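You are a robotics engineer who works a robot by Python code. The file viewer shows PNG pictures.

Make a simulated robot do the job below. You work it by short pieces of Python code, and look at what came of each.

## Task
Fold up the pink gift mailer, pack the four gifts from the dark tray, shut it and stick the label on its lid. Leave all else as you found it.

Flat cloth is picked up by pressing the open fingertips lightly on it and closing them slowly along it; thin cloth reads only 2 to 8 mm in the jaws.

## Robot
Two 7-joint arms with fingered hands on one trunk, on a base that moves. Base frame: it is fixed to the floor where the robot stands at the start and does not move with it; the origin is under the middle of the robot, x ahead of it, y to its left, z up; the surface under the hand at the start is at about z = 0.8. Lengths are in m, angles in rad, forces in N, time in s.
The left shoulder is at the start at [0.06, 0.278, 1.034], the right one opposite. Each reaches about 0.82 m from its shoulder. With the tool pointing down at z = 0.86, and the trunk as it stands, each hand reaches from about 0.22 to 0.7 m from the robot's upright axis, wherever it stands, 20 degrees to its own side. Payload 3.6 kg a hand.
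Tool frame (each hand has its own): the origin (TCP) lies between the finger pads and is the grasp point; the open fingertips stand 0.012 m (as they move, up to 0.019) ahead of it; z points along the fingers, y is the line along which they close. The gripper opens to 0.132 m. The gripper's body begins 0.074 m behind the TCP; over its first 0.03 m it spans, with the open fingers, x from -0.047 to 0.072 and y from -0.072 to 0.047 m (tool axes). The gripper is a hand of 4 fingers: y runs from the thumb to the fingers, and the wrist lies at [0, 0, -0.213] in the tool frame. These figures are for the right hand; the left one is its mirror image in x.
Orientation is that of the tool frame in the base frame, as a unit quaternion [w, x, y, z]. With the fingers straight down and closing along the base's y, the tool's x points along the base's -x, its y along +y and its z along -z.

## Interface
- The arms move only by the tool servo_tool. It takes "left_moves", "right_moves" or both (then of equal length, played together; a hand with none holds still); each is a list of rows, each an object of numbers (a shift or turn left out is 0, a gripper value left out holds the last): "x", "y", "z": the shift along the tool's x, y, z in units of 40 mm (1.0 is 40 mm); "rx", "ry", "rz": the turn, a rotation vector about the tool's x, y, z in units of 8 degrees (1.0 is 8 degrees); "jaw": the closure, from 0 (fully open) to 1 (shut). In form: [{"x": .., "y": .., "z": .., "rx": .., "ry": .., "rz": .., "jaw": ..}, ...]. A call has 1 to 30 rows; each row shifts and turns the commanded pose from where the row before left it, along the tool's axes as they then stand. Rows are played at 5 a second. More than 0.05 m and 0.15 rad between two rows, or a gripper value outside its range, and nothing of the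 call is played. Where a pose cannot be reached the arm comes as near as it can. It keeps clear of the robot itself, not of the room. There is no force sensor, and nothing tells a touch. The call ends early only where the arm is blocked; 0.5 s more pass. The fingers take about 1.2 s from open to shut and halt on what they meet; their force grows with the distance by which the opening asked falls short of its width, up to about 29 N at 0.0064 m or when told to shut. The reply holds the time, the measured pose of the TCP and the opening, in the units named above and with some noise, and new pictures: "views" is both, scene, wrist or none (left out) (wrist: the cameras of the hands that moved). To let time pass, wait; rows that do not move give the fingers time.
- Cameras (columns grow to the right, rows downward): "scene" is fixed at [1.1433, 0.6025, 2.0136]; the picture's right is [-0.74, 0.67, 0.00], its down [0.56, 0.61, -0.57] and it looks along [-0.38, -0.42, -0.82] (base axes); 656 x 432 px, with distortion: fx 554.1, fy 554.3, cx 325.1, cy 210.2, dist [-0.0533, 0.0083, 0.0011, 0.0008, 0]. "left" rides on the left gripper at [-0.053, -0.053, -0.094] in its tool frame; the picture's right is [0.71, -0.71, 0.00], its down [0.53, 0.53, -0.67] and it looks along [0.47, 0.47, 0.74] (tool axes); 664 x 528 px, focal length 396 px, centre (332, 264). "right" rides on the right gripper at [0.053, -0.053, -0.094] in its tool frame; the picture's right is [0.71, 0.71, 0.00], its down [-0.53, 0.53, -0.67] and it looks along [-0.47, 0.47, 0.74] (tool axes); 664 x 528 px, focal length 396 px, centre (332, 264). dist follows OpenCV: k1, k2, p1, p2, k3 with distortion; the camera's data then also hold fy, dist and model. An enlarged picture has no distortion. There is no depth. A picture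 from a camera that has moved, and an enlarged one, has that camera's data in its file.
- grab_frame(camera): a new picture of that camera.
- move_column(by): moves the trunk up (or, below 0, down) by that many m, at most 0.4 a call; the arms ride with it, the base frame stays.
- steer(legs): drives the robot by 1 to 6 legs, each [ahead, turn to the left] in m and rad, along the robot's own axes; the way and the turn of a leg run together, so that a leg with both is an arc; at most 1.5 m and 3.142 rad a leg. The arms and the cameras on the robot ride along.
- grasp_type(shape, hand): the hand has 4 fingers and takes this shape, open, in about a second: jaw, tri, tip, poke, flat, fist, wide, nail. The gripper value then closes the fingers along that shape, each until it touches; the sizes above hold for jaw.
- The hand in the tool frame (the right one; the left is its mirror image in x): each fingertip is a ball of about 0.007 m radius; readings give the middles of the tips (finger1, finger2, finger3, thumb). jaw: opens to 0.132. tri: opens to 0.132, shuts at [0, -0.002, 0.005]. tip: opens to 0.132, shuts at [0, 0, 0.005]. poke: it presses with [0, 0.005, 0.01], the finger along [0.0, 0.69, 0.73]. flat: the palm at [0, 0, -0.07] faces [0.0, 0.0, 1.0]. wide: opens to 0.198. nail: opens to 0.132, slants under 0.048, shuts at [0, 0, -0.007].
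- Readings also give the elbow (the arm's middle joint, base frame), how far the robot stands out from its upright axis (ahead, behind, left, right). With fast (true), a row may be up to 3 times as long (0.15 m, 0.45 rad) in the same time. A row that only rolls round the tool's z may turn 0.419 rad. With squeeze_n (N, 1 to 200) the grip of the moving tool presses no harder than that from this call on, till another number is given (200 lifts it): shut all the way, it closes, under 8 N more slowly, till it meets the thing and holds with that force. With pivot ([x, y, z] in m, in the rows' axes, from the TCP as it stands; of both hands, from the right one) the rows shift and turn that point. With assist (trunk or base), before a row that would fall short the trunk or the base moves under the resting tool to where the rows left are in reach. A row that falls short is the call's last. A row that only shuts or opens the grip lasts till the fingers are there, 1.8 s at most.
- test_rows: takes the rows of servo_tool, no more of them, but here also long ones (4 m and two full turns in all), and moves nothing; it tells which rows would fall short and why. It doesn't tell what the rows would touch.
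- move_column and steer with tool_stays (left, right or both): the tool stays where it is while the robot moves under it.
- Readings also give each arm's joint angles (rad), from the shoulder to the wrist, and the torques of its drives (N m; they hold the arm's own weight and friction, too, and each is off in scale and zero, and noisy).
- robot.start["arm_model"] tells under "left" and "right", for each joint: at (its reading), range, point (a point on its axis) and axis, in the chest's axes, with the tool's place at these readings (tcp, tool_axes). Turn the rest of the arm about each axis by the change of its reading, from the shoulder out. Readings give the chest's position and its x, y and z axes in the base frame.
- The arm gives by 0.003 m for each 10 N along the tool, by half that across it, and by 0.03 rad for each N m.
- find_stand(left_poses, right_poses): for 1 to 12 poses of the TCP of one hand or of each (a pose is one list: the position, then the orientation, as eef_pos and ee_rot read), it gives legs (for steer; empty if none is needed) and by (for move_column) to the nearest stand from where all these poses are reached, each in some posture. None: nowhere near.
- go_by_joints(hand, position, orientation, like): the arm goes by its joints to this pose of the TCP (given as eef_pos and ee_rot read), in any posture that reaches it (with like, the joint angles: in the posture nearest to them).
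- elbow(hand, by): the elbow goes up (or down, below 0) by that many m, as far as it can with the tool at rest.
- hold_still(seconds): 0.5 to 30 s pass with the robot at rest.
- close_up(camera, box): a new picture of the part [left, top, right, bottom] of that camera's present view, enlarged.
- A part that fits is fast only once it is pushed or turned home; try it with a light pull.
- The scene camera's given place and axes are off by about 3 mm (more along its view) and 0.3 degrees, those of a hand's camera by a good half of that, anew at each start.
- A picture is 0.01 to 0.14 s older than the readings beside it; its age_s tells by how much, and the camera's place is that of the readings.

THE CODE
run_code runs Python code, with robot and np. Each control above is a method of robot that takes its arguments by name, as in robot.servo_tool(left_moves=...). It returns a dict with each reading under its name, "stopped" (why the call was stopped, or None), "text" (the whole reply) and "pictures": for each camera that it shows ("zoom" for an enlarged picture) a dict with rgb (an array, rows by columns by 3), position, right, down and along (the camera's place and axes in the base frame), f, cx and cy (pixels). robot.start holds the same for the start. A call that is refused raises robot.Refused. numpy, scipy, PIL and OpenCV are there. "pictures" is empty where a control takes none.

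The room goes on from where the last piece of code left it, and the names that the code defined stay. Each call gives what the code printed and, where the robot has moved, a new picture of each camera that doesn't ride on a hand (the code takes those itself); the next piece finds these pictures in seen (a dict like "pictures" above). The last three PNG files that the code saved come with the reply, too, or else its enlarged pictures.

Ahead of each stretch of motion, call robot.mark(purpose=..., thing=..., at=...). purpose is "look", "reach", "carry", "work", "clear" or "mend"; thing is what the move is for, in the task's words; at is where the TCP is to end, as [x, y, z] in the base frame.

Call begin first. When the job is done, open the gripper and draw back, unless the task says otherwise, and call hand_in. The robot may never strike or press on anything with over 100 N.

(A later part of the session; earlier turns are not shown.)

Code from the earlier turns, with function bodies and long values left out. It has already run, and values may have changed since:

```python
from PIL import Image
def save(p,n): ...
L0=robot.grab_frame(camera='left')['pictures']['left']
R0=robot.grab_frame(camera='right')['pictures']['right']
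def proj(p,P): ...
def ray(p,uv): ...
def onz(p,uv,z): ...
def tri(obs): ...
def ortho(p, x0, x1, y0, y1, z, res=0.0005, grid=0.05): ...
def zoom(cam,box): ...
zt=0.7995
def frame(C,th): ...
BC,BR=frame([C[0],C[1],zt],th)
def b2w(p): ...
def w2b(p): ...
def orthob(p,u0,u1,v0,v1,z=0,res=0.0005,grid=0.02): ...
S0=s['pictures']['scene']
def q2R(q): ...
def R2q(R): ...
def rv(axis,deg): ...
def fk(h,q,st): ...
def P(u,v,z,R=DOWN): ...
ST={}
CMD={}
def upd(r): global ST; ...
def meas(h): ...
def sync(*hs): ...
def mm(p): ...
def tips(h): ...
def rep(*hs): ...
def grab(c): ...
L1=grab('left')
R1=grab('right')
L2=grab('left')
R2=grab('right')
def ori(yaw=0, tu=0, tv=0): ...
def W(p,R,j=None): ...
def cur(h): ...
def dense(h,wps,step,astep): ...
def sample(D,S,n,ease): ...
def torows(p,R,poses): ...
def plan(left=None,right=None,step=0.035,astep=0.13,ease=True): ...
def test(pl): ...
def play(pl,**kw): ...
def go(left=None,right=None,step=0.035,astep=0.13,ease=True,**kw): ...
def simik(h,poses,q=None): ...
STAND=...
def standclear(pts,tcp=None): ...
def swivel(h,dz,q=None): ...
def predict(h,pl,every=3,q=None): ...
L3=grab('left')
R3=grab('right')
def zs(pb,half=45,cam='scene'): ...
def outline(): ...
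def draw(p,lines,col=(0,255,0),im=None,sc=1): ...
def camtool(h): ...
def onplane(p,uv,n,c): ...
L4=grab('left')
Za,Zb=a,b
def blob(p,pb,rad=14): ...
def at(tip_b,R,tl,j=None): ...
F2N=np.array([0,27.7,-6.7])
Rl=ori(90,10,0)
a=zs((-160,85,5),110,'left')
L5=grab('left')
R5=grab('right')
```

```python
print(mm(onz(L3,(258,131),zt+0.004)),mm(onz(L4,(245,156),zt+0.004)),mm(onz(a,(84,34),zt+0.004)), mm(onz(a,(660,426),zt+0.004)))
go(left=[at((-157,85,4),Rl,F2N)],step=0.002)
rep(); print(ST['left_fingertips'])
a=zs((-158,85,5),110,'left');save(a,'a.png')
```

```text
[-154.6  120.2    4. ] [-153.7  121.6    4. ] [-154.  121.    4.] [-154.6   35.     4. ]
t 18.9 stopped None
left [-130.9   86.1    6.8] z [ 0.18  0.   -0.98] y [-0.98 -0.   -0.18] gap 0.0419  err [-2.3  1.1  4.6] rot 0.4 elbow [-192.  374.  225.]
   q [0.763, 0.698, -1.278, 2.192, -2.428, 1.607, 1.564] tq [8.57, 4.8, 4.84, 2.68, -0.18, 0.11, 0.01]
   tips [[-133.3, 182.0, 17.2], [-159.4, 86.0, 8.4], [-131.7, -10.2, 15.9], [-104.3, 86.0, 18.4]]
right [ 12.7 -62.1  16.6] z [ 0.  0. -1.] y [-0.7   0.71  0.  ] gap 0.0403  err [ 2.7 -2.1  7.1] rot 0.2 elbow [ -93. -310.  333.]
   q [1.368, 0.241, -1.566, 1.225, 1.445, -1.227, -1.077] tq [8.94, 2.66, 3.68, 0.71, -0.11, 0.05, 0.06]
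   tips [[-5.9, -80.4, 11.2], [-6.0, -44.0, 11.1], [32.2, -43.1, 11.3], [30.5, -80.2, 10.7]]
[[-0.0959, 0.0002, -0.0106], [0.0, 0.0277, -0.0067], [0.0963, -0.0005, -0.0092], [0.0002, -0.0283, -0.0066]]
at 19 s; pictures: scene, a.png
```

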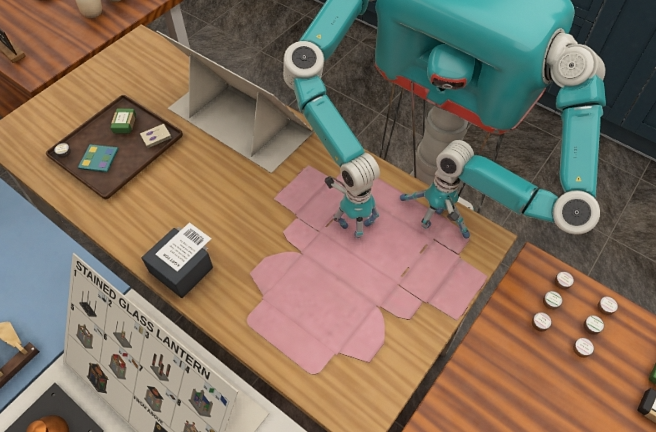

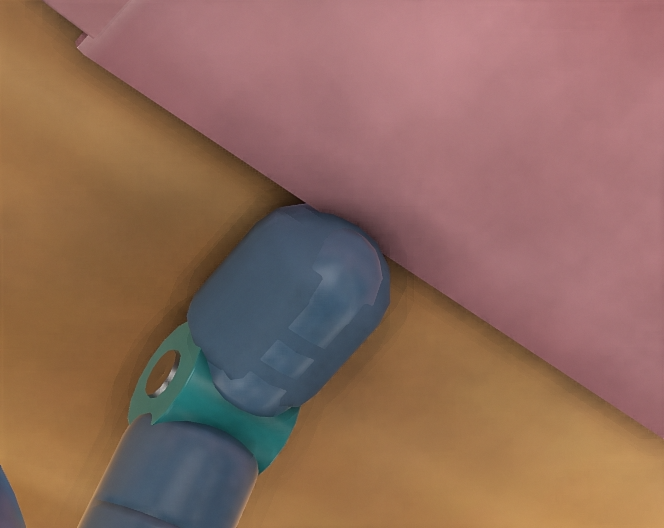

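```python
def arcF(r,a,v,hz=2.0): return (-78-r*np.cos(np.radians(a)),v,hz+r*np.sin(np.radians(a)))
robot.mark(purpose='work',thing='fold up the front wall of the pink gift mailer',at=list(at(arcF(80,25,85),Rl,F2N)[0]))
go(left=[at(arcF(r_,a_,85),Rl,F2N) for r_,a_ in((78.6,4),(78.6,8),(79,14),(79.5,20),(80,26))],step=0.006)
rep(); print(ST['left_fingertips'])
a=zs(tips('left')[1],130,'left');save(a,'a.png')
b=zs((-120,0,20),70);save(b,'b.png')
```

```text
t 20.8 stopped None
left [-121.5   87.2   39. ] z [ 0.18  0.   -0.98] y [-0.98 -0.   -0.18] gap 0.0415  err [-0.   2.2  3.7] rot 0.4 elbow [-182.  374.  236.]
   q [0.812, 0.712, -1.218, 2.239, -2.344, 1.669, 1.571] tq [8.8, 4.38, 5.22, 2.97, 0.01, 0.05, -0.09]
   tips [[-123.9, 183.1, 49.4], [-149.9, 87.1, 40.6], [-122.3, -9.1, 48.1], [-94.8, 87.1, 50.6]]
right [ 13.2 -61.6  16.8] z [ 0.  0. -1.] y [-0.7   0.71  0.  ] gap 0.039  err [ 3.2 -1.6  7.3] rot 0.3 elbow [ -93. -310.  333.]
   q [1.368, 0.243, -1.566, 1.227, 1.445, -1.225, -1.079] tq [8.18, 3.04, 3.28, 0.48, -0.02, -0.19, 0.0]
   tips [[-5.4, -79.9, 11.3], [-5.5, -43.6, 11.3], [31.0, -43.1, 11.4], [31.0, -79.7, 10.9]]
[[-0.0959, 0.0002, -0.0106], [0.0, 0.0277, -0.0067], [0.0963, -0.0005, -0.0092], [0.0002, -0.0283, -0.0066]]
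at 21 s; pictures: scene, a.png, b.png
```

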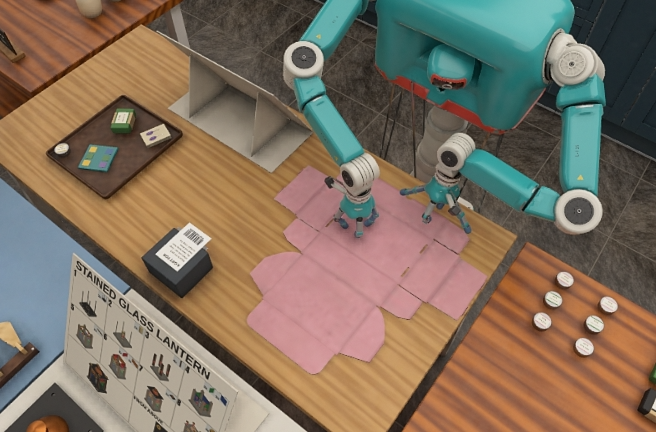

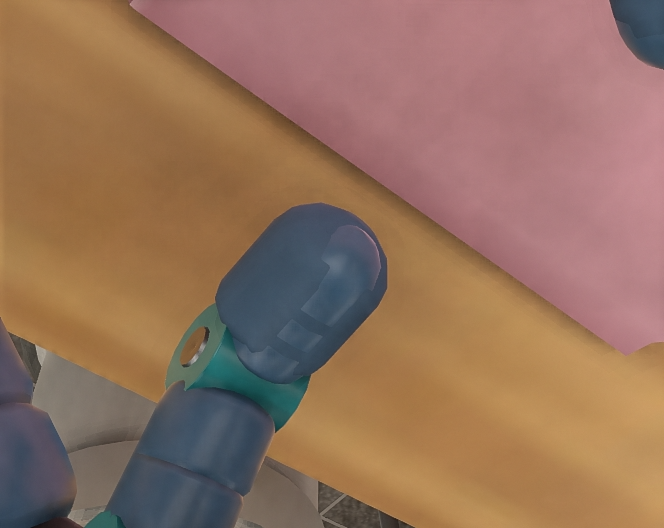

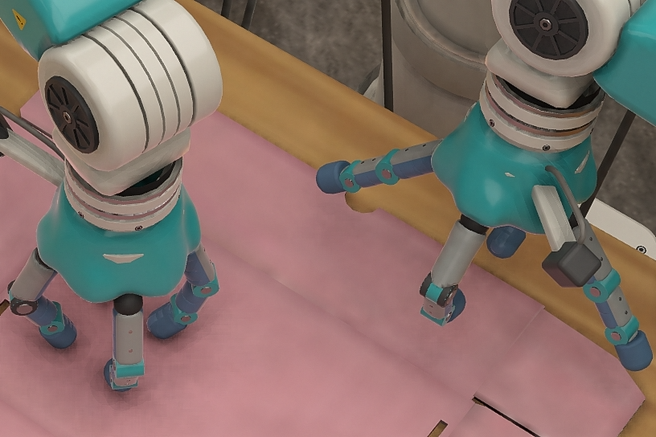

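```python
a2=zoom('right',[100,0,280,140]);b2=zoom('right',[470,0,650,140])
Image.fromarray(np.hstack([a2['rgb'][:140],b2['rgb'][:140]])).save('a.png')
print(mm(a2['position']))
print(mm(onz(a,(131,6),zt+0.004)),mm(onz(a,(627,354),zt+0.004)))
# reading noise
pp=[];
for i in range(6):
    r=robot.grab_frame(camera='left'); pp.append(mm(r['pictures']['left']['position']))
print(np.array(pp)); print(r.keys())
c=zoom('right',[590,330,664,400]); R6=grab('right'); save(R6,'b.png')
```

```text
[   9.  -135.3  109.2]
[-154.5  120.1    4. ] [-154.7    9.8    4. ]
[[-87.3 139.9 140.6]
 [-87.3 139.9 140.6]
 [-87.3 139.9 140.6]
 [-87.3 139.9 140.6]
 [-87.3 139.9 140.6]
 [-87.3 139.9 140.6]]
dict_keys(['stopped', 'text', 'taken', 'pictures'])
at 21 s; pictures: a.png, b.png
```

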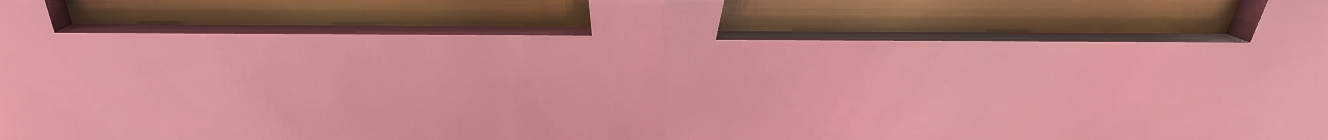

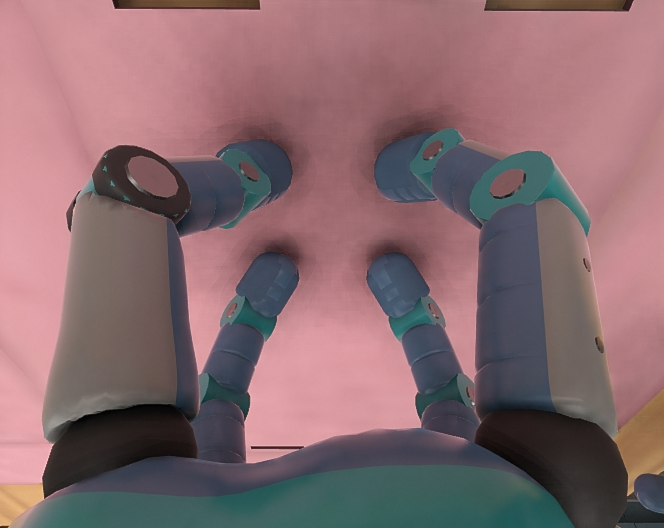

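```python
def force(h,tq0,tq=None,q=None):
    q=ST[h+'_joint angles'] if q is None else q; tq=ST[h+'_joint torques'] if tq is None else tq
    p,R,pts,ax=fk(h,q,ST); J=np.cross(ax,p-pts)
    w=np.array([1/0.35,1/0.35,1/0.3,1/0.3,1/0.12,1/0.12,1/0.1])
    F=np.linalg.lstsq(J*w[:,None],(np.array(tq)-np.array(tq0))*w,rcond=None)[0]
    return (F@BR).round(1)   # force the hand puts on the world, box axes
TQR0=[11.15,3.0,6.5,0.75,-0.05,0.03,0.0]
print('holder',force('right',TQR0))
TQL0=[7.85,3.55,4.35,3.5,-0.03,0.02,0.0]
print('left push',force('left',TQL0,[8.57, 4.8, 4.84, 2.68, -0.18, 0.11, 0.01],[0.763, 0.698, -1.278, 2.192, -2.428, 1.607, 1.564]))
print('left before',force('left',TQL0,[8.03, 3.53, 4.66, 3.59, -0.07, -0.01, 0.04],[0.763, 0.698, -1.278, 2.192, -2.428, 1.607, 1.564]))
for q,h in (([0.763, 0.698, -1.278, 2.192, -2.428, 1.607, 1.564],'left'),([0.761, 0.698, -1.281, 2.201, -2.431, 1.614, 1.569],'left'),(ST['left_joint angles'],'left'),(ST['right_joint angles'],'right'),([1.361, 0.246, -1.541, 1.234, 1.431, -1.248, -1.077],'right')):
    print(h,mm(fk(h,q,ST)[0]))
```

```text
holder [-0.2 -1.3 -8.1]
left push [ 1.6  1.  -0.2]
left before [ 0.1 -0.1  0.7]
left [-129.9   86.1    7.8]
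left [-132.8   86.4    8.3]
left [-122.3   86.9   40.5]
right [ 11.5 -61.5  18.6]
right [ 11.2 -60.9  22.9]
at 21 s; pictures: none, as the robot has not moved
```

```python
Rl=ori(90,6,0)
robot.mark(purpose='mend',thing='edge of the front wall of the pink gift mailer',at=list(at((-168,55,8),Rl,F2N)[0]))
go(left=[at((-168,58,20),Rl,F2N),at((-168,55,5),Rl,F2N)],right=[W((10,-60,6),ori(45))],step=0.012)
print(tips('left').tolist(),mm(fk('left',ST['left_joint angles'],ST)[0]),mm(meas('left')[0]),ST['left_joint torques'],force('right',TQR0))
TQL0=ST['left_joint torques']
go(left=[at((-168,55,2),Rl,F2N)],step=0.002)
print(tips('left').tolist(),mm(fk('left',ST['left_joint angles'],ST)[0]),mm(meas('left')[0]),ST['left_joint torques'],force('left',TQL0),force('right',TQR0))
rep()
```

```text
[[-142.9, 150.3, 15.6], [-169.2, 54.3, 8.4], [-140.9, -41.8, 13.7], [-113.5, 54.4, 14.5]] [-142.8   55.6    6. ] [-141.    54.5    4.8] [8.93, 2.08, 5.16, 3.03, 0.05, -0.01, -0.06] [  1.    0.9 -17. ]
[[-143.1, 150.7, 12.6], [-169.2, 54.7, 7.1], [-141.6, -41.5, 11.1], [-114.0, 54.6, 11.7]] [-143.6   55.7    3.7] [-141.4   54.8    2. ] [8.43, 2.95, 4.6, 2.14, -0.1, -0.13, -0.05] [ 1.3 -0.1 -3.9] [  1.8   2.  -17.8]
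t 24.2 stopped None
left [-141.4   54.8    2. ] z [ 0.11  0.   -0.99] y [-0.99 -0.   -0.11] gap 0.0421  err [-1.7 -0.2  3.8] rot 0.3 elbow [-180.  346.  210.]
   q [0.78, 0.59, -1.274, 2.121, -2.363, 1.649, 1.58] tq [8.43, 2.95, 4.6, 2.14, -0.1, -0.13, -0.05]
   tips [[-143.1, 150.7, 12.6], [-169.2, 54.7, 7.1], [-141.6, -41.5, 11.1], [-114.0, 54.6, 11.7]]
right [ 12.9 -61.9  16.8] z [ 0.  0. -1.] y [-0.7   0.71  0.  ] gap 0.0402  err [ 2.9 -1.9 10.8] rot 0.2 elbow [ -98. -311.  329.]
   q [1.368, 0.237, -1.564, 1.216, 1.449, -1.23, -1.084] tq [6.35, 0.87, 0.57, 0.46, -0.32, 0.59, 0.07]
   tips [[-6.2, -80.4, 12.2], [-6.1, -43.5, 11.1], [32.5, -43.0, 11.5], [31.7, -80.4, 12.2]]
at 24 s; pictures: scene
```

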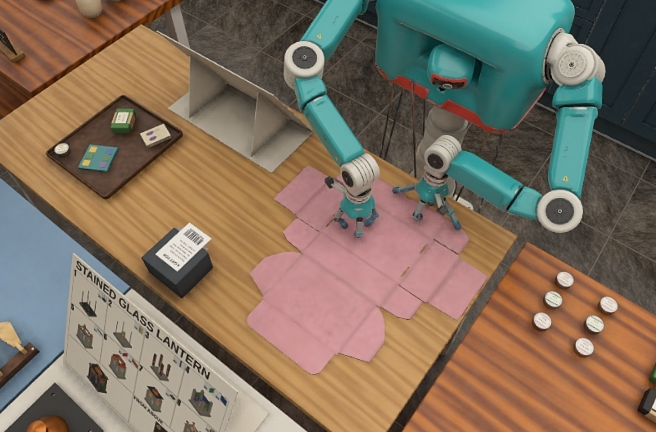

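```python
Rl=ori(90,12,0)
robot.mark(purpose='work',thing='fold up the front wall of the pink gift mailer',at=list(at((-157,55,7),Rl,F2N)[0]))
go(left=[at((-163,55,2.5),Rl,F2N),at((-156,55,2.5),Rl,F2N)],step=0.004,astep=0.05)
print(tips('left').tolist(),mm(fk('left',ST['left_joint angles'],ST)[0]),mm(meas('left')[0]),ST['left_joint torques'],force('left',TQL0),force('right',TQR0),ST['left_fingertips'][1])
a=zs(tips('left')[1],90,'left');save(a,'a.png')
```

```text
[[-132.0, 151.1, 16.1], [-159.9, 55.2, 6.7], [-131.1, -41.1, 14.3], [-103.3, 55.0, 17.7]] [-130.3   57.1    8.4] [-129.7   55.2    5.5] [8.88, 2.92, 4.46, 1.86, -0.43, -0.08, 0.02] [ 2.9 -0.3 -4.6] [  2.1   1.8 -17.4] [0.0001, 0.0293, -0.0073]
at 26 s; pictures: scene, a.png
```

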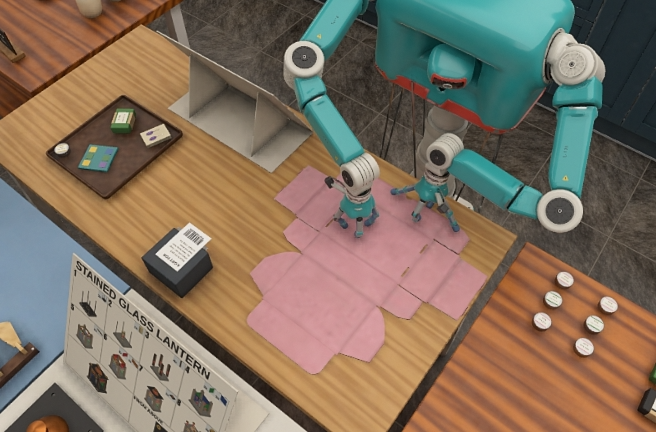

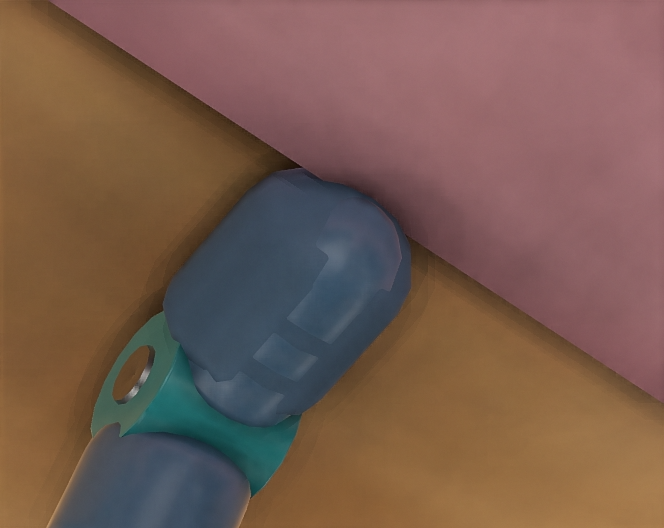

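```python
go(left=[at((-152.5,55,3),Rl,F2N)]+[at(arcF(r_,a_,55),Rl,F2N) for r_,a_ in((74.5,4),(74.7,8),(75,13),(75.5,19))],step=0.004)
print(tips('left').tolist(),mm(meas('left')[0]),ST['left_joint torques'],force('left',TQL0),force('right',TQR0),ST['left_fingertips'][1])
a=zs(tips('left')[1],130,'left');save(a,'a.png')
b=zs((-120,0,20),70);save(b,'b.png')
```

```text
[[-124.9, 151.0, 40.3], [-150.4, 55.2, 30.6], [-124.0, -41.2, 38.6], [-96.2, 54.9, 42.1]] [-122.5   55.2   29.7] [9.19, 3.22, 5.02, 3.23, -0.01, 0.05, -0.04] [0.2 1.  0.5] [  1.7   1.4 -17.2] [0.0, 0.0271, -0.0067]
at 28 s; pictures: scene, a.png, b.png
```

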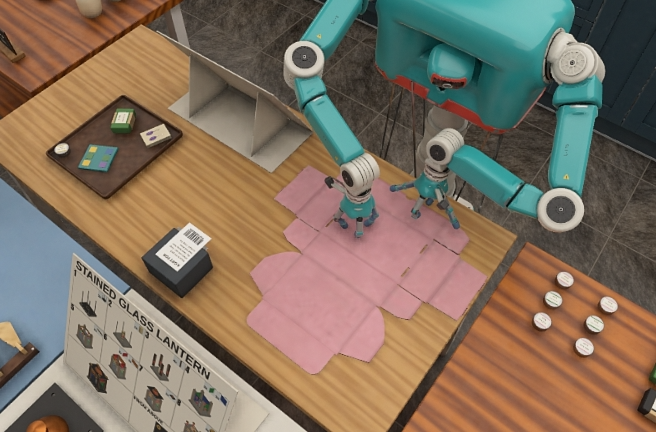

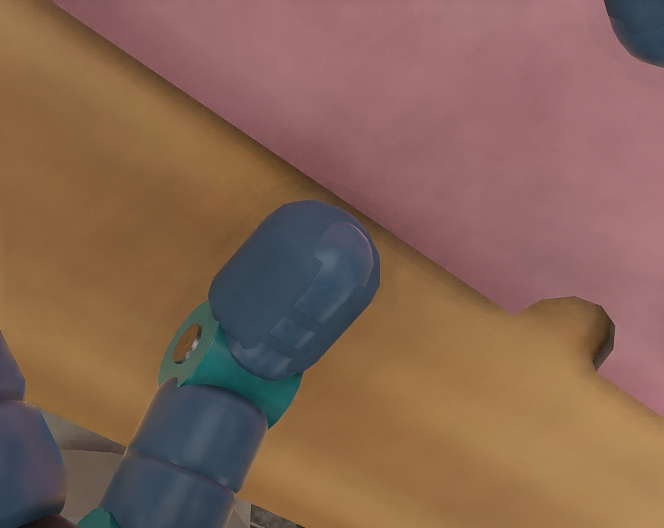

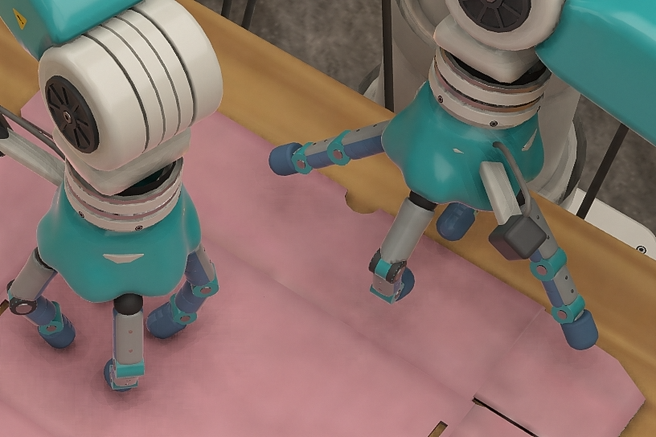

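```python
Sx=grab('scene')
im=orthob(Sx,-1.9,-0.2,-1.6,0.6,-0.7995,0.002,grid=0.2); Image.fromarray(im).save('a.png')
print('neighbour corner',mm(tri([(S0,(527,244)),(L0,(335,298))])[0]),mm(tri([(L1,(335,232)),(L2,(1051-664,238)),(L0,(335,298))])[0]))
print('table corner',mm(tri([(L1,(351,216)),(L2,(1069-664,225)),(L0,(354,281))])[0]))
print('edge',mm(onz(L3,(478,423),zt)),mm(onz(L3,(140,238),zt)),mm(onz(L4,(445,455),zt)))
```

```text
neighbour corner [-225.8  319.9   -8.7] [-224.   315.5   -3.2]
table corner [-228.1  292.    -8.7]
edge [-209.3 -118.3    0. ] [-220.6  128.4    0. ] [-219.8  -77.4    0. ]
at 28 s; pictures: a.png
```

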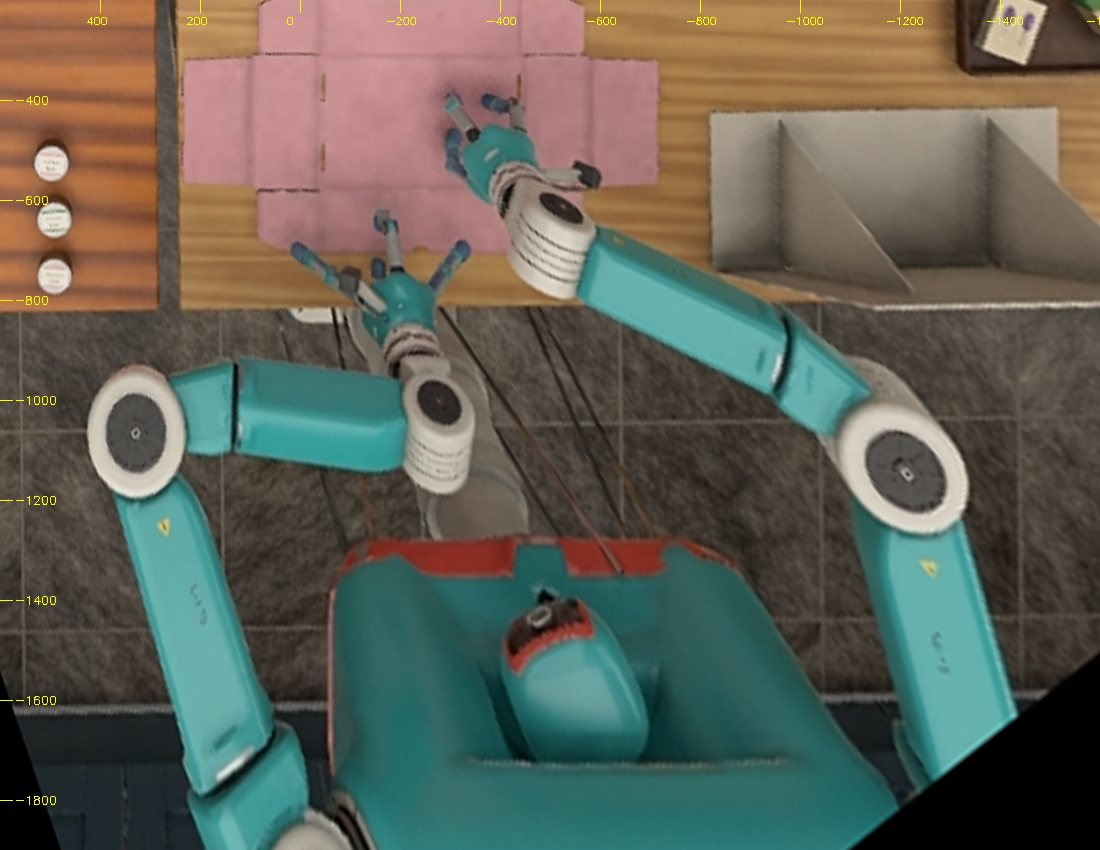

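```python
robot.mark(purpose='carry',thing='slide the pink gift mailer over the table edge',at=list(b2w([-0.18,-0.06,0.012])))
go(right=[W((10,-60,8),ori(45))])
def steer(legs,**kw):
    x0,y0,h0=ST['robot x, y, heading']; m0={h:meas(h) for h in CMD}
    r=upd(robot.steer(legs=legs,**kw))
    x1,y1,h1=ST['robot x, y, heading']; Rz=rv([0,0,1],np.degrees(h1-h0))
    for h in list(CMD):
        if kw.get('tool_stays') in (h,'both'): continue
        CMD[h]=(Rz@(CMD[h][0]-[x0,y0,0])+[x1,y1,0],Rz@CMD[h][1])
    return r
steer([[-0.19,0]]); rep(); print(ST['robot x, y, heading'],force('right',TQR0))
S1=grab('scene'); Zs=zs((-100,0,0),150)
Image.fromarray(orthob(Zs,-0.4,0.25,-0.32,0.32,0.003,0.0006)).save('a.png')
L6=grab('left');R6=grab('right');Image.fromarray(np.hstack([L6['rgb'],R6['rgb']])).save('b.png')
```

```text
t 30.7 stopped None
left [-312.3   58.3   28.6] z [ 0.21  0.   -0.98] y [-0.98 -0.01 -0.21] gap 0.0411  err [ 4.2 -0.8  2.8] rot 0.1 elbow [-365.  347.  225.]
   q [0.833, 0.606, -1.269, 2.176, -2.405, 1.684, 1.613] tq [8.81, 2.89, 4.94, 3.22, 0.01, 0.03, -0.01]
   tips [[-315.3, 154.2, 39.1], [-340.8, 58.3, 30.0], [-313.1, -38.0, 37.5], [-286.0, 58.3, 41.0]]
right [-180.   -58.9   12.9] z [-0. -0. -1.] y [-0.71  0.7   0.  ] gap 0.0401  err [ 4.9 -3.8  4.9] rot 0.2 elbow [-284. -307.  328.]
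   q [1.361, 0.237, -1.567, 1.218, 1.445, -1.223, -1.086] tq [9.26, 2.23, 4.43, -0.05, -0.25, 0.21, 0.02]
   tips [[-198.5, -77.1, 8.3], [-199.1, -40.8, 7.8], [-162.1, -40.5, 8.3], [-161.1, -77.7, 8.6]]
[-0.0762, -0.0299, 0.169] [ 1.3  0.7 -7. ]
at 31 s; pictures: scene, a.png, b.png
```

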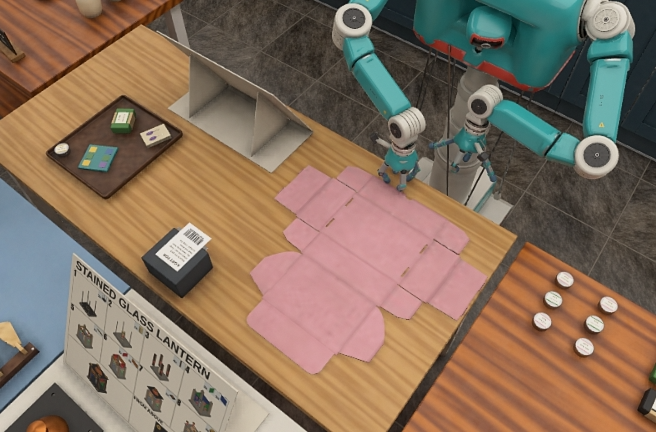

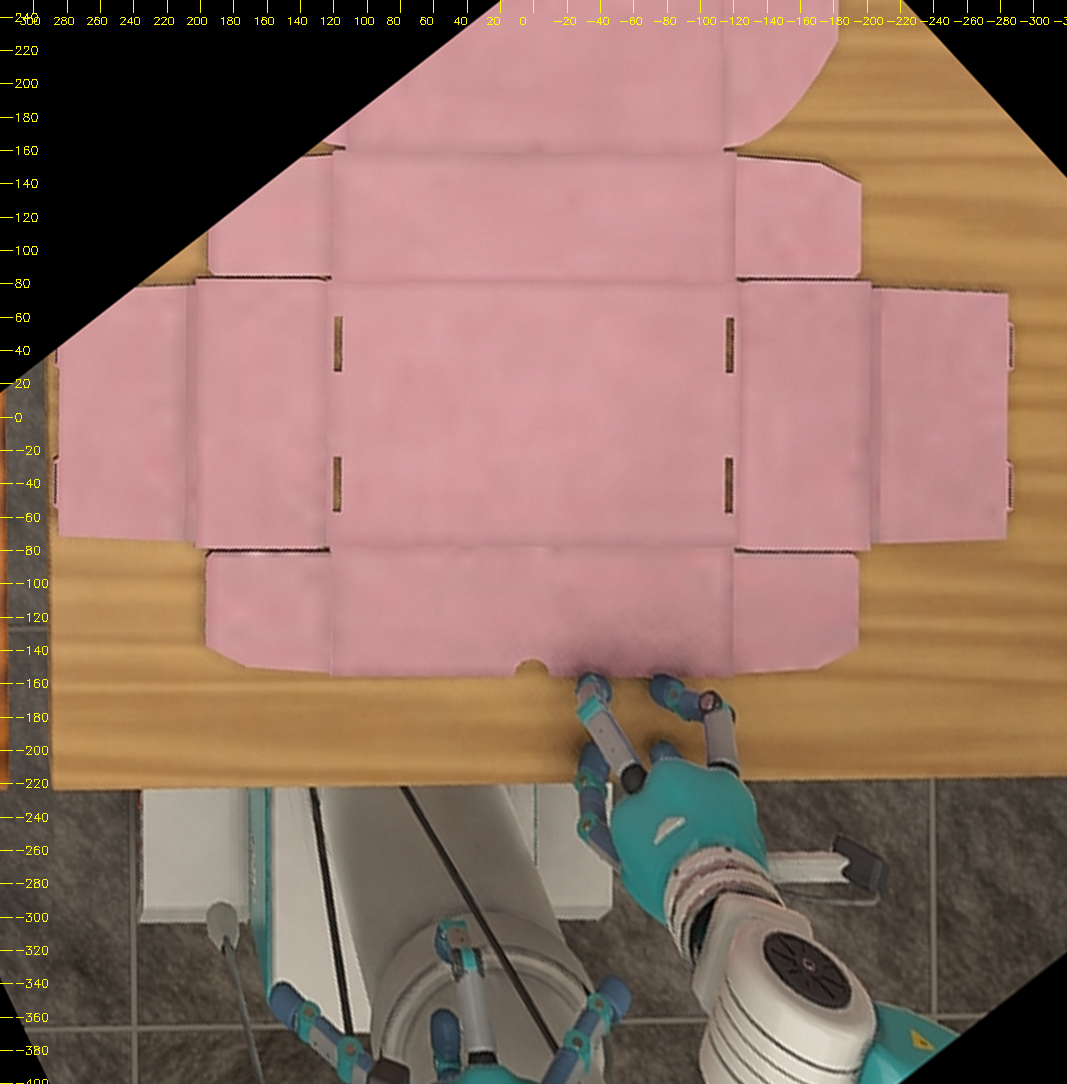

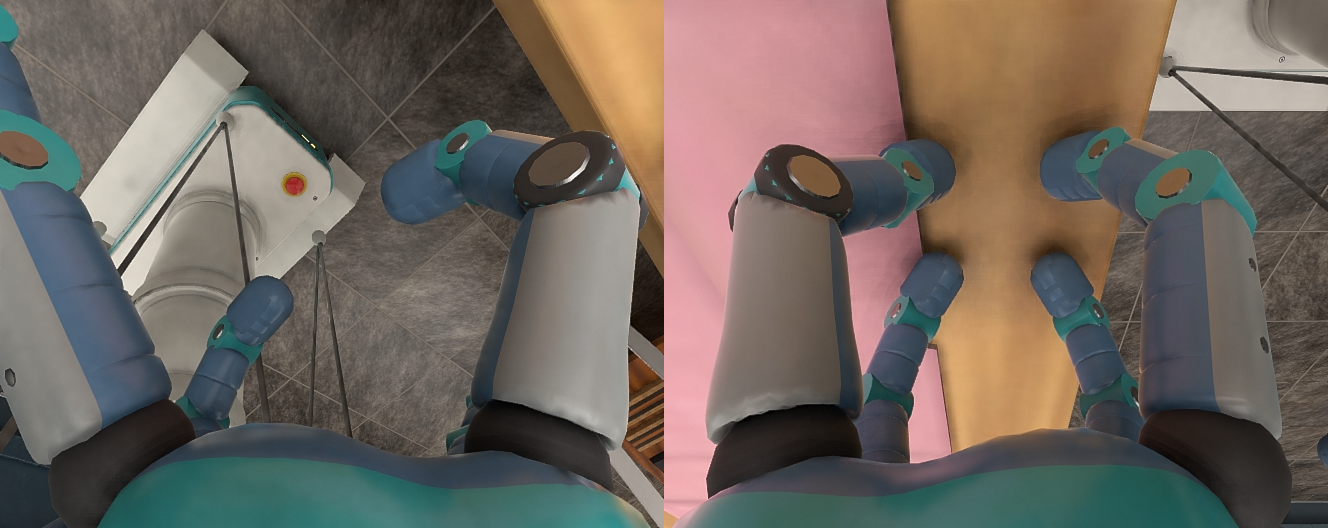

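```python
robot.mark(purpose='mend',thing='far edges of the side panels of the pink gift mailer',at=list(b2w([0.015,-0.228,0.015])))
sync('left')
go(left=[W((-270,120,55),ori(90,5,0),0.4)],right=[W((-178,-62,35),ori(45),0.7),W((-160,-100,55),ori(30),0.45)])
steer([[0.09,0]]); sync(); rep()
TH=np.array([0,-72.8,5.3]); F3R=np.array([-72.3,0,5.3])
Rl=ori(90,-5,0); Rr=ori(0,-6,0)
pl=plan(left=[at((92,232,45),Rl,TH,0),at((92,232,16),Rl,TH,0)],right=[at((92,-228,45),Rr,F3R,0),at((92,-228,16),Rr,F3R,0)])
test(pl);predict('right',pl,2)
```

```text
t 33.8 stopped None
left [-180.2  121.    53. ] z [ 0.08  0.   -1.  ] y [-1.   -0.   -0.08] gap 0.0785  err [0. 0. 0.] rot 0.0 elbow [-282.  399.  269.]
   q [0.864, 0.808, -1.119, 2.112, -2.122, 1.599, 1.375] tq [9.5, 4.81, 6.04, 3.0, 0.11, 0.1, 0.03]
   tips [[-181.4, 216.9, 63.8], [-225.4, 120.4, 43.3], [-180.3, 24.7, 61.9], [-134.1, 121.2, 51.3]]
right [ -60.9 -100.    57.6] z [-0.01 -0.   -1.  ] y [-0.5   0.86  0.  ] gap 0.0719  err [0. 0. 0.] rot 0.0 elbow [-190. -348.  357.]
   q [1.396, 0.387, -1.503, 1.306, 1.487, -1.292, -0.894] tq [12.35, 3.89, 7.58, 1.16, 0.1, -0.17, 0.03]
   tips [[-97.6, -120.6, 52.5], [-82.5, -63.0, 52.9], [-24.6, -78.7, 52.2], [-39.8, -137.7, 52.8]]
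left 10 rows: every row is in reach
right 10 rows: every row is in reach
0 [ -55. -109.   58.] elbow [-186. -351.  353.] q [ 1.39  0.4  -1.5   1.28  1.5  -1.3  -0.89] err 0 stand 150
2 [ -32. -144.   58.] elbow [-187. -367.  353.] q [ 1.37  0.45 -1.48  1.21  1.54 -1.31 -0.88] err 0 stand 129
4 [ -10. -180.   58.] elbow [-189. -378.  352.] q [ 1.36  0.48 -1.47  1.11  1.58 -1.33 -0.88] err 0 stand 106
6 [  13. -216.   58.] elbow [-190. -382.  350.] q [ 1.35  0.49 -1.45  0.97  1.62 -1.36 -0.89] err 0 stand 81
8 [  21. -228.   36.] elbow [-192. -373.  336.] q [ 1.32  0.45 -1.46  0.85  1.63 -1.34 -0.93] err 0 stand 69
9 [  21. -228.   29.] elbow [-192. -370.  332.] q [ 1.31  0.43 -1.46  0.83  1.62 -1.33 -0.94] err 0 stand 69
at 34 s; pictures: scene
```

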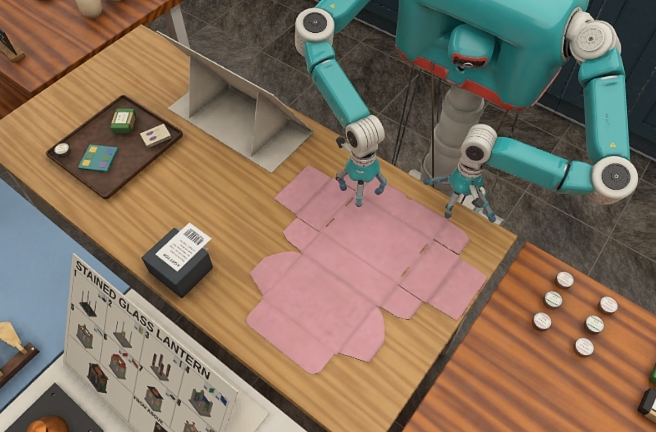

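```python
def standclear(pts,tcp=None):
    segs=[(pts[1],pts[3]),(pts[3],pts[4]),(pts[4],pts[5])]+([(pts[5],tcp)] if tcp is not None else []); best=1e9
    for a_,b_ in segs:
        for t in np.linspace(0,1,14):
            best=min(best,np.linalg.norm(STAND-mm(a_+(b_-a_)*t),axis=1).min())
    return best
pl=plan(left=[at((92,215,45),Rl,TH,0),at((92,215,16),Rl,TH,0)],right=[at((92,-214,45),Rr,F3R,0),at((92,-214,10),Rr,F3R,0),at((-20,-214,10),Rr,F3R,0)])
predict('right',pl,2);print();predict('right',pl,2,swivel('right',0.07))
```

```text
0 [ -52. -112.   58.] elbow [-186. -352.  353.] q [ 1.39  0.4  -1.5   1.27  1.51 -1.3  -0.89] err 0 stand 130
2 [ -18. -160.   58.] elbow [-188. -368.  352.] q [ 1.37  0.45 -1.47  1.13  1.57 -1.33 -0.87] err 0 stand 104
4 [  17. -209.   58.] elbow [-188. -370.  349.] q [ 1.35  0.45 -1.45  0.91  1.63 -1.37 -0.89] err 0 stand 75
6 [   2. -214.   23.] elbow [-194. -379.  331.] q [ 1.3   0.46 -1.47  0.95  1.6  -1.31 -0.84] err 0 stand 64
8 [ -59. -214.   23.] elbow [-203. -427.  339.] q [ 1.27  0.62 -1.51  1.36  1.54 -1.27 -0.58] err 0 stand 75
10 [ -91. -214.   23.] elbow [-208. -444.  342.] q [ 1.26  0.67 -1.53  1.52  1.5  -1.25 -0.47] err 0 stand 88
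10 [ -91. -214.   23.] elbow [-208. -444.  342.] q [ 1.26  0.67 -1.53  1.52  1.5  -1.25 -0.47] err 0 stand 88

0 [ -52. -112.   58.] elbow [-180. -320.  421.] q [ 1.65  0.36 -1.92  1.27  1.89 -1.   -0.93] err 0 stand 169
2 [ -18. -160.   58.] elbow [-180. -341.  411.] q [ 1.6   0.42 -1.91  1.13  1.98 -1.07 -0.93] err 0 stand 133
4 [  17. -209.   58.] elbow [-181. -350.  394.] q [ 1.54  0.43 -1.9   0.91  2.06 -1.16 -0.95] err 0 stand 98
6 [   2. -214.   23.] elbow [-183. -357.  379.] q [ 1.49  0.43 -1.93  0.95  2.03 -1.09 -0.9 ] err 0 stand 81
8 [ -59. -214.   23.] elbow [-185. -388.  412.] q [ 1.57  0.56 -2.01  1.35  1.94 -0.94 -0.65] err 0 stand 93
10 [ -91. -214.   23.] elbow [-187. -396.  426.] q [ 1.61  0.6  -2.05  1.52  1.89 -0.87 -0.52] err 0 stand 106
10 [ -91. -214.   23.] elbow [-187. -396.  426.] q [ 1.61  0.6  -2.05  1.52  1.89 -0.87 -0.52] err 0 stand 106
at 34 s; pictures: none, as the robot has not moved
```

```python
upd(robot.elbow(hand='right',by=0.08)); sync('right')
robot.mark(purpose='reach',thing='far edges of the side panels of the pink gift mailer',at=list(at((90,-214,8),Rr,F3R)[0]))
go(left=[at((92,216,40),Rl,TH,0),at((91,216,13),Rl,TH,0)],right=[at((92,-214,40),Rr,F3R,0),at((91,-214,13),Rr,F3R,0)])
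rep(); print('stand',standclear(fk('right',ST['right_joint angles'],ST)[2]))
TQL0=ST['left_joint torques'];TQR0=ST['right_joint torques']
L7=grab('left');R7=grab('right');Image.fromarray(np.hstack([draw(L7,outline()),draw(R7,outline())])).save('b.png')
```

```text
t 37.7 stopped None
left [ 16.6 216.4  24.4] z [-0.09  0.   -1.  ] y [-1.    0.    0.09] gap 0.1319  err [-2.3  0.4 -0.2] rot 0.1 elbow [-226.  326.  303.]
   q [1.086, 0.602, -1.073, 0.937, -1.841, 1.463, 0.489] tq [13.9, 6.36, 4.83, 1.33, 0.05, -0.03, 0.04]
   tips [[17.5, 312.3, 35.0], [-57.1, 216.5, 25.4], [17.8, 120.1, 33.5], [88.7, 216.3, 12.8]]
right [  19.9 -214.2   25.9] z [-0.1  -0.   -0.99] y [-0.  1. -0.] gap 0.1316  err [ 0.2 -0.2  0.1] rot 0.2 elbow [-183. -337.  371.]
   q [1.484, 0.36, -1.95, 0.773, 2.105, -1.138, -1.007] tq [13.46, 5.64, 3.89, -1.43, -0.02, -0.04, 0.05]
   tips [[-51.3, -213.9, 28.8], [19.6, -140.7, 21.5], [92.2, -214.6, 12.2], [19.7, -287.0, 21.2]]
stand 85.17200244211709
at 38 s; pictures: scene, b.png
```

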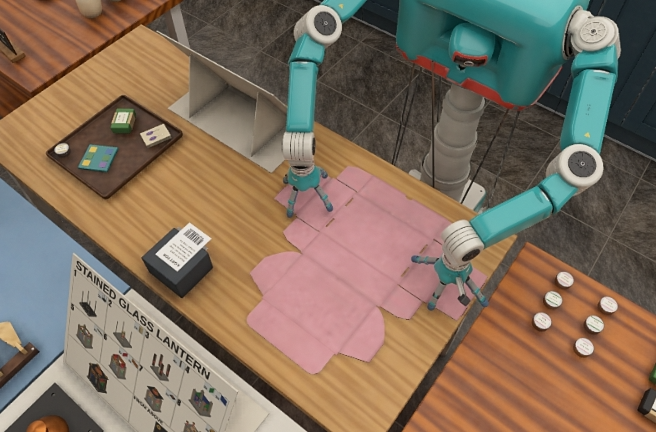

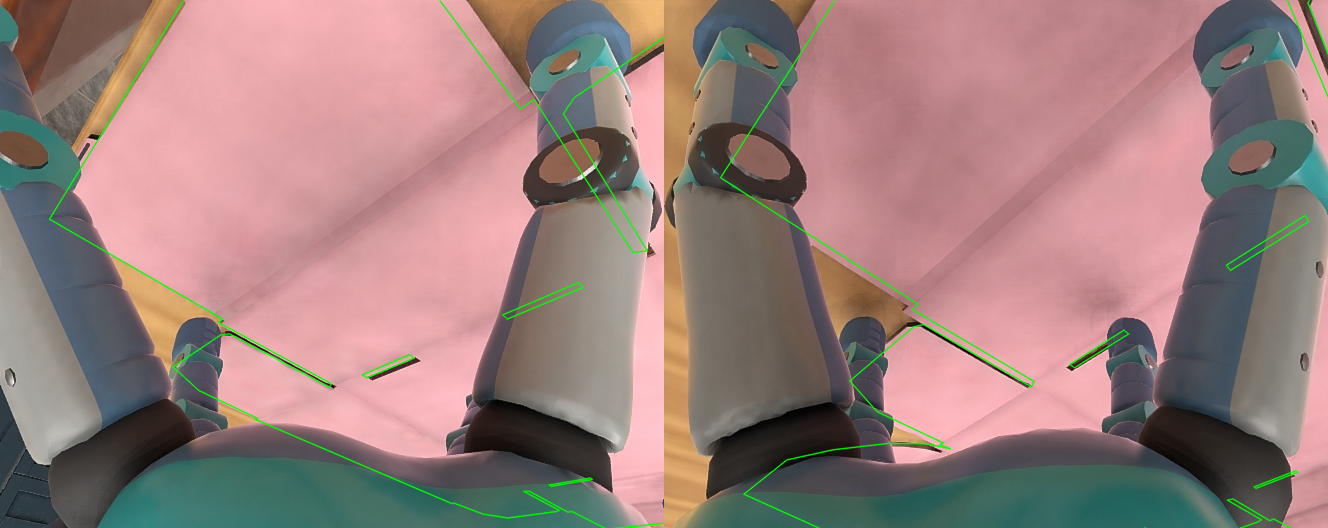

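```python
robot.mark(purpose='carry',thing='slide the pink gift mailer over the table edge',at=list(at((-108,-214,8),Rr,F3R)[0]))
go(left=[at((91,216,6.5),Rl,TH,0),at((25,216,6.5),Rl,TH,0)],right=[at((90,-214,6.5),Rr,F3R,0),at((23,-214,6.5),Rr,F3R,0)],step=0.012)
rep(); print(force('left',TQL0),force('right',TQR0))
L7=grab('left');R7=grab('right');Image.fromarray(np.hstack([L7['rgb'],R7['rgb']])).save('b.png')
```

```text
t 40.8 stopped None
left [-46.9 215.6  18. ] z [-0.09  0.   -1.  ] y [-1.    0.    0.09] gap 0.13  err [ 0.2 -0.4 -0.1] rot 0.1 elbow [-261.  381.  286.]
   q [0.962, 0.768, -1.079, 1.354, -1.864, 1.466, 0.712] tq [12.2, 6.15, 5.9, 1.1, 0.12, 0.05, -0.06]
   tips [[-46.0, 311.5, 28.6], [-120.6, 215.7, 19.0], [-45.7, 119.3, 27.1], [24.6, 215.7, 7.8]]
right [ -46.4 -214.1   20. ] z [-0.1 -0.  -1. ] y [-0.  1. -0.] gap 0.1315  err [ 1.9 -0.1  0.7] rot 0.5 elbow [-185. -378.  412.]
   q [1.574, 0.52, -2.042, 1.272, 2.004, -0.927, -0.71] tq [10.96, 4.22, 4.37, 0.02, 0.3, -0.42, 0.01]
   tips [[-117.6, -213.6, 22.4], [-46.5, -140.5, 15.5], [26.1, -213.6, 7.6], [-46.7, -286.8, 15.4]]
[-0.5 -0.  -0.9] [-3.2  1.  -2.3]
at 41 s; pictures: scene, b.png
```

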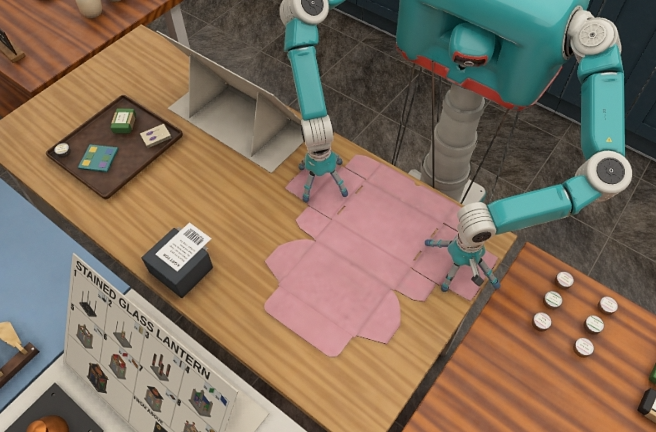

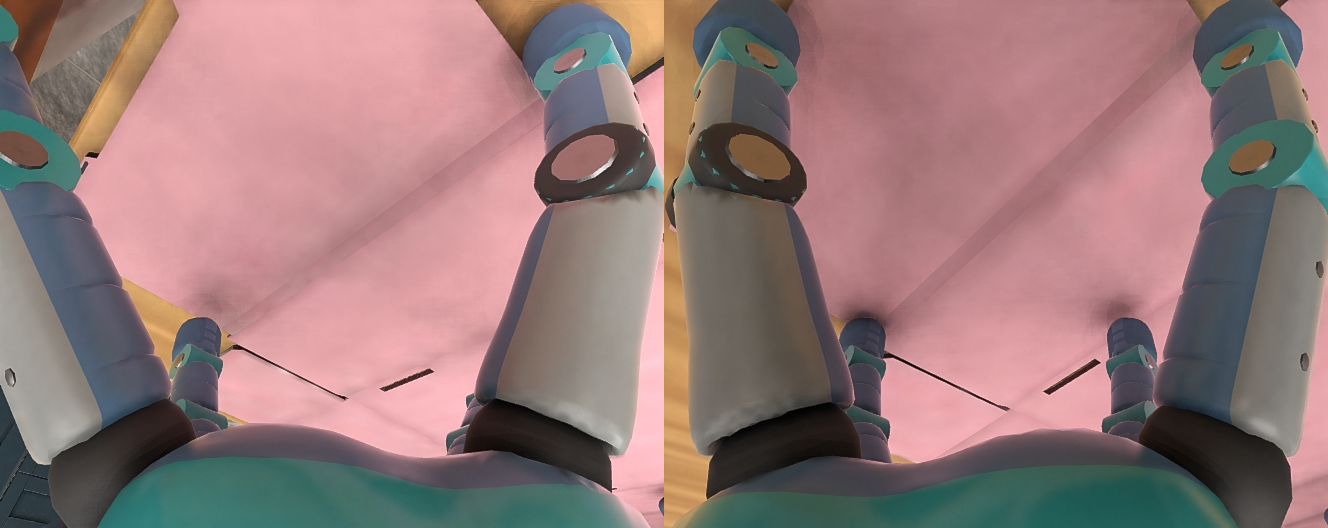

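```python
print(mm(np.r_[ST['robot x, y, heading'][:2],0]))
go(left=[at((-32,216,6.8),Rl,TH,0)],right=[at((-33,-214,7),Rr,F3R,0)],step=0.015)
steer([[-0.075,0]]); rep(); print(mm(np.r_[ST['robot x, y, heading'][:2],0]))
Zs=zs((-100,0,0),150)
Image.fromarray(orthob(Zs,-0.4,0.25,-0.32,0.32,0.003,0.0006)).save('a.png')
L7=grab('left');R7=grab('right');Image.fromarray(np.hstack([L7['rgb'],R7['rgb']])).save('b.png')
```

```text
[-543.4  -56.7 -799.5]
t 44.0 stopped None
left [-179.5  215.3   18.8] z [-0.08 -0.   -1.  ] y [-1.   -0.    0.08] gap 0.1317  err [-1.9  0.4  0.4] rot 0.7 elbow [-366.  419.  285.]
   q [0.873, 0.892, -1.077, 1.656, -1.892, 1.47, 0.876] tq [9.34, 6.81, 4.73, 1.39, 0.24, 0.16, 0.02]
   tips [[-179.1, 311.2, 29.2], [-253.2, 215.2, 19.1], [-178.2, 119.0, 28.1], [-107.6, 215.6, 7.9]]
right [-177.8 -215.6   21.2] z [-0.09 -0.   -1.  ] y [ 0.01  1.   -0.  ] gap 0.1316  err [ 1.8 -0.5  1.4] rot 0.6 elbow [-263. -389.  440.]
   q [1.66, 0.578, -2.133, 1.567, 1.913, -0.792, -0.485] tq [10.04, 3.56, 4.19, 0.12, 0.09, 0.32, 0.0]
   tips [[-249.0, -214.7, 23.4], [-177.4, -142.1, 16.7], [-106.8, -215.8, 9.1], [-178.6, -289.0, 15.7]]
[-618.1  -56.1 -799.5]
at 44 s; pictures: scene, a.png, b.png
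```

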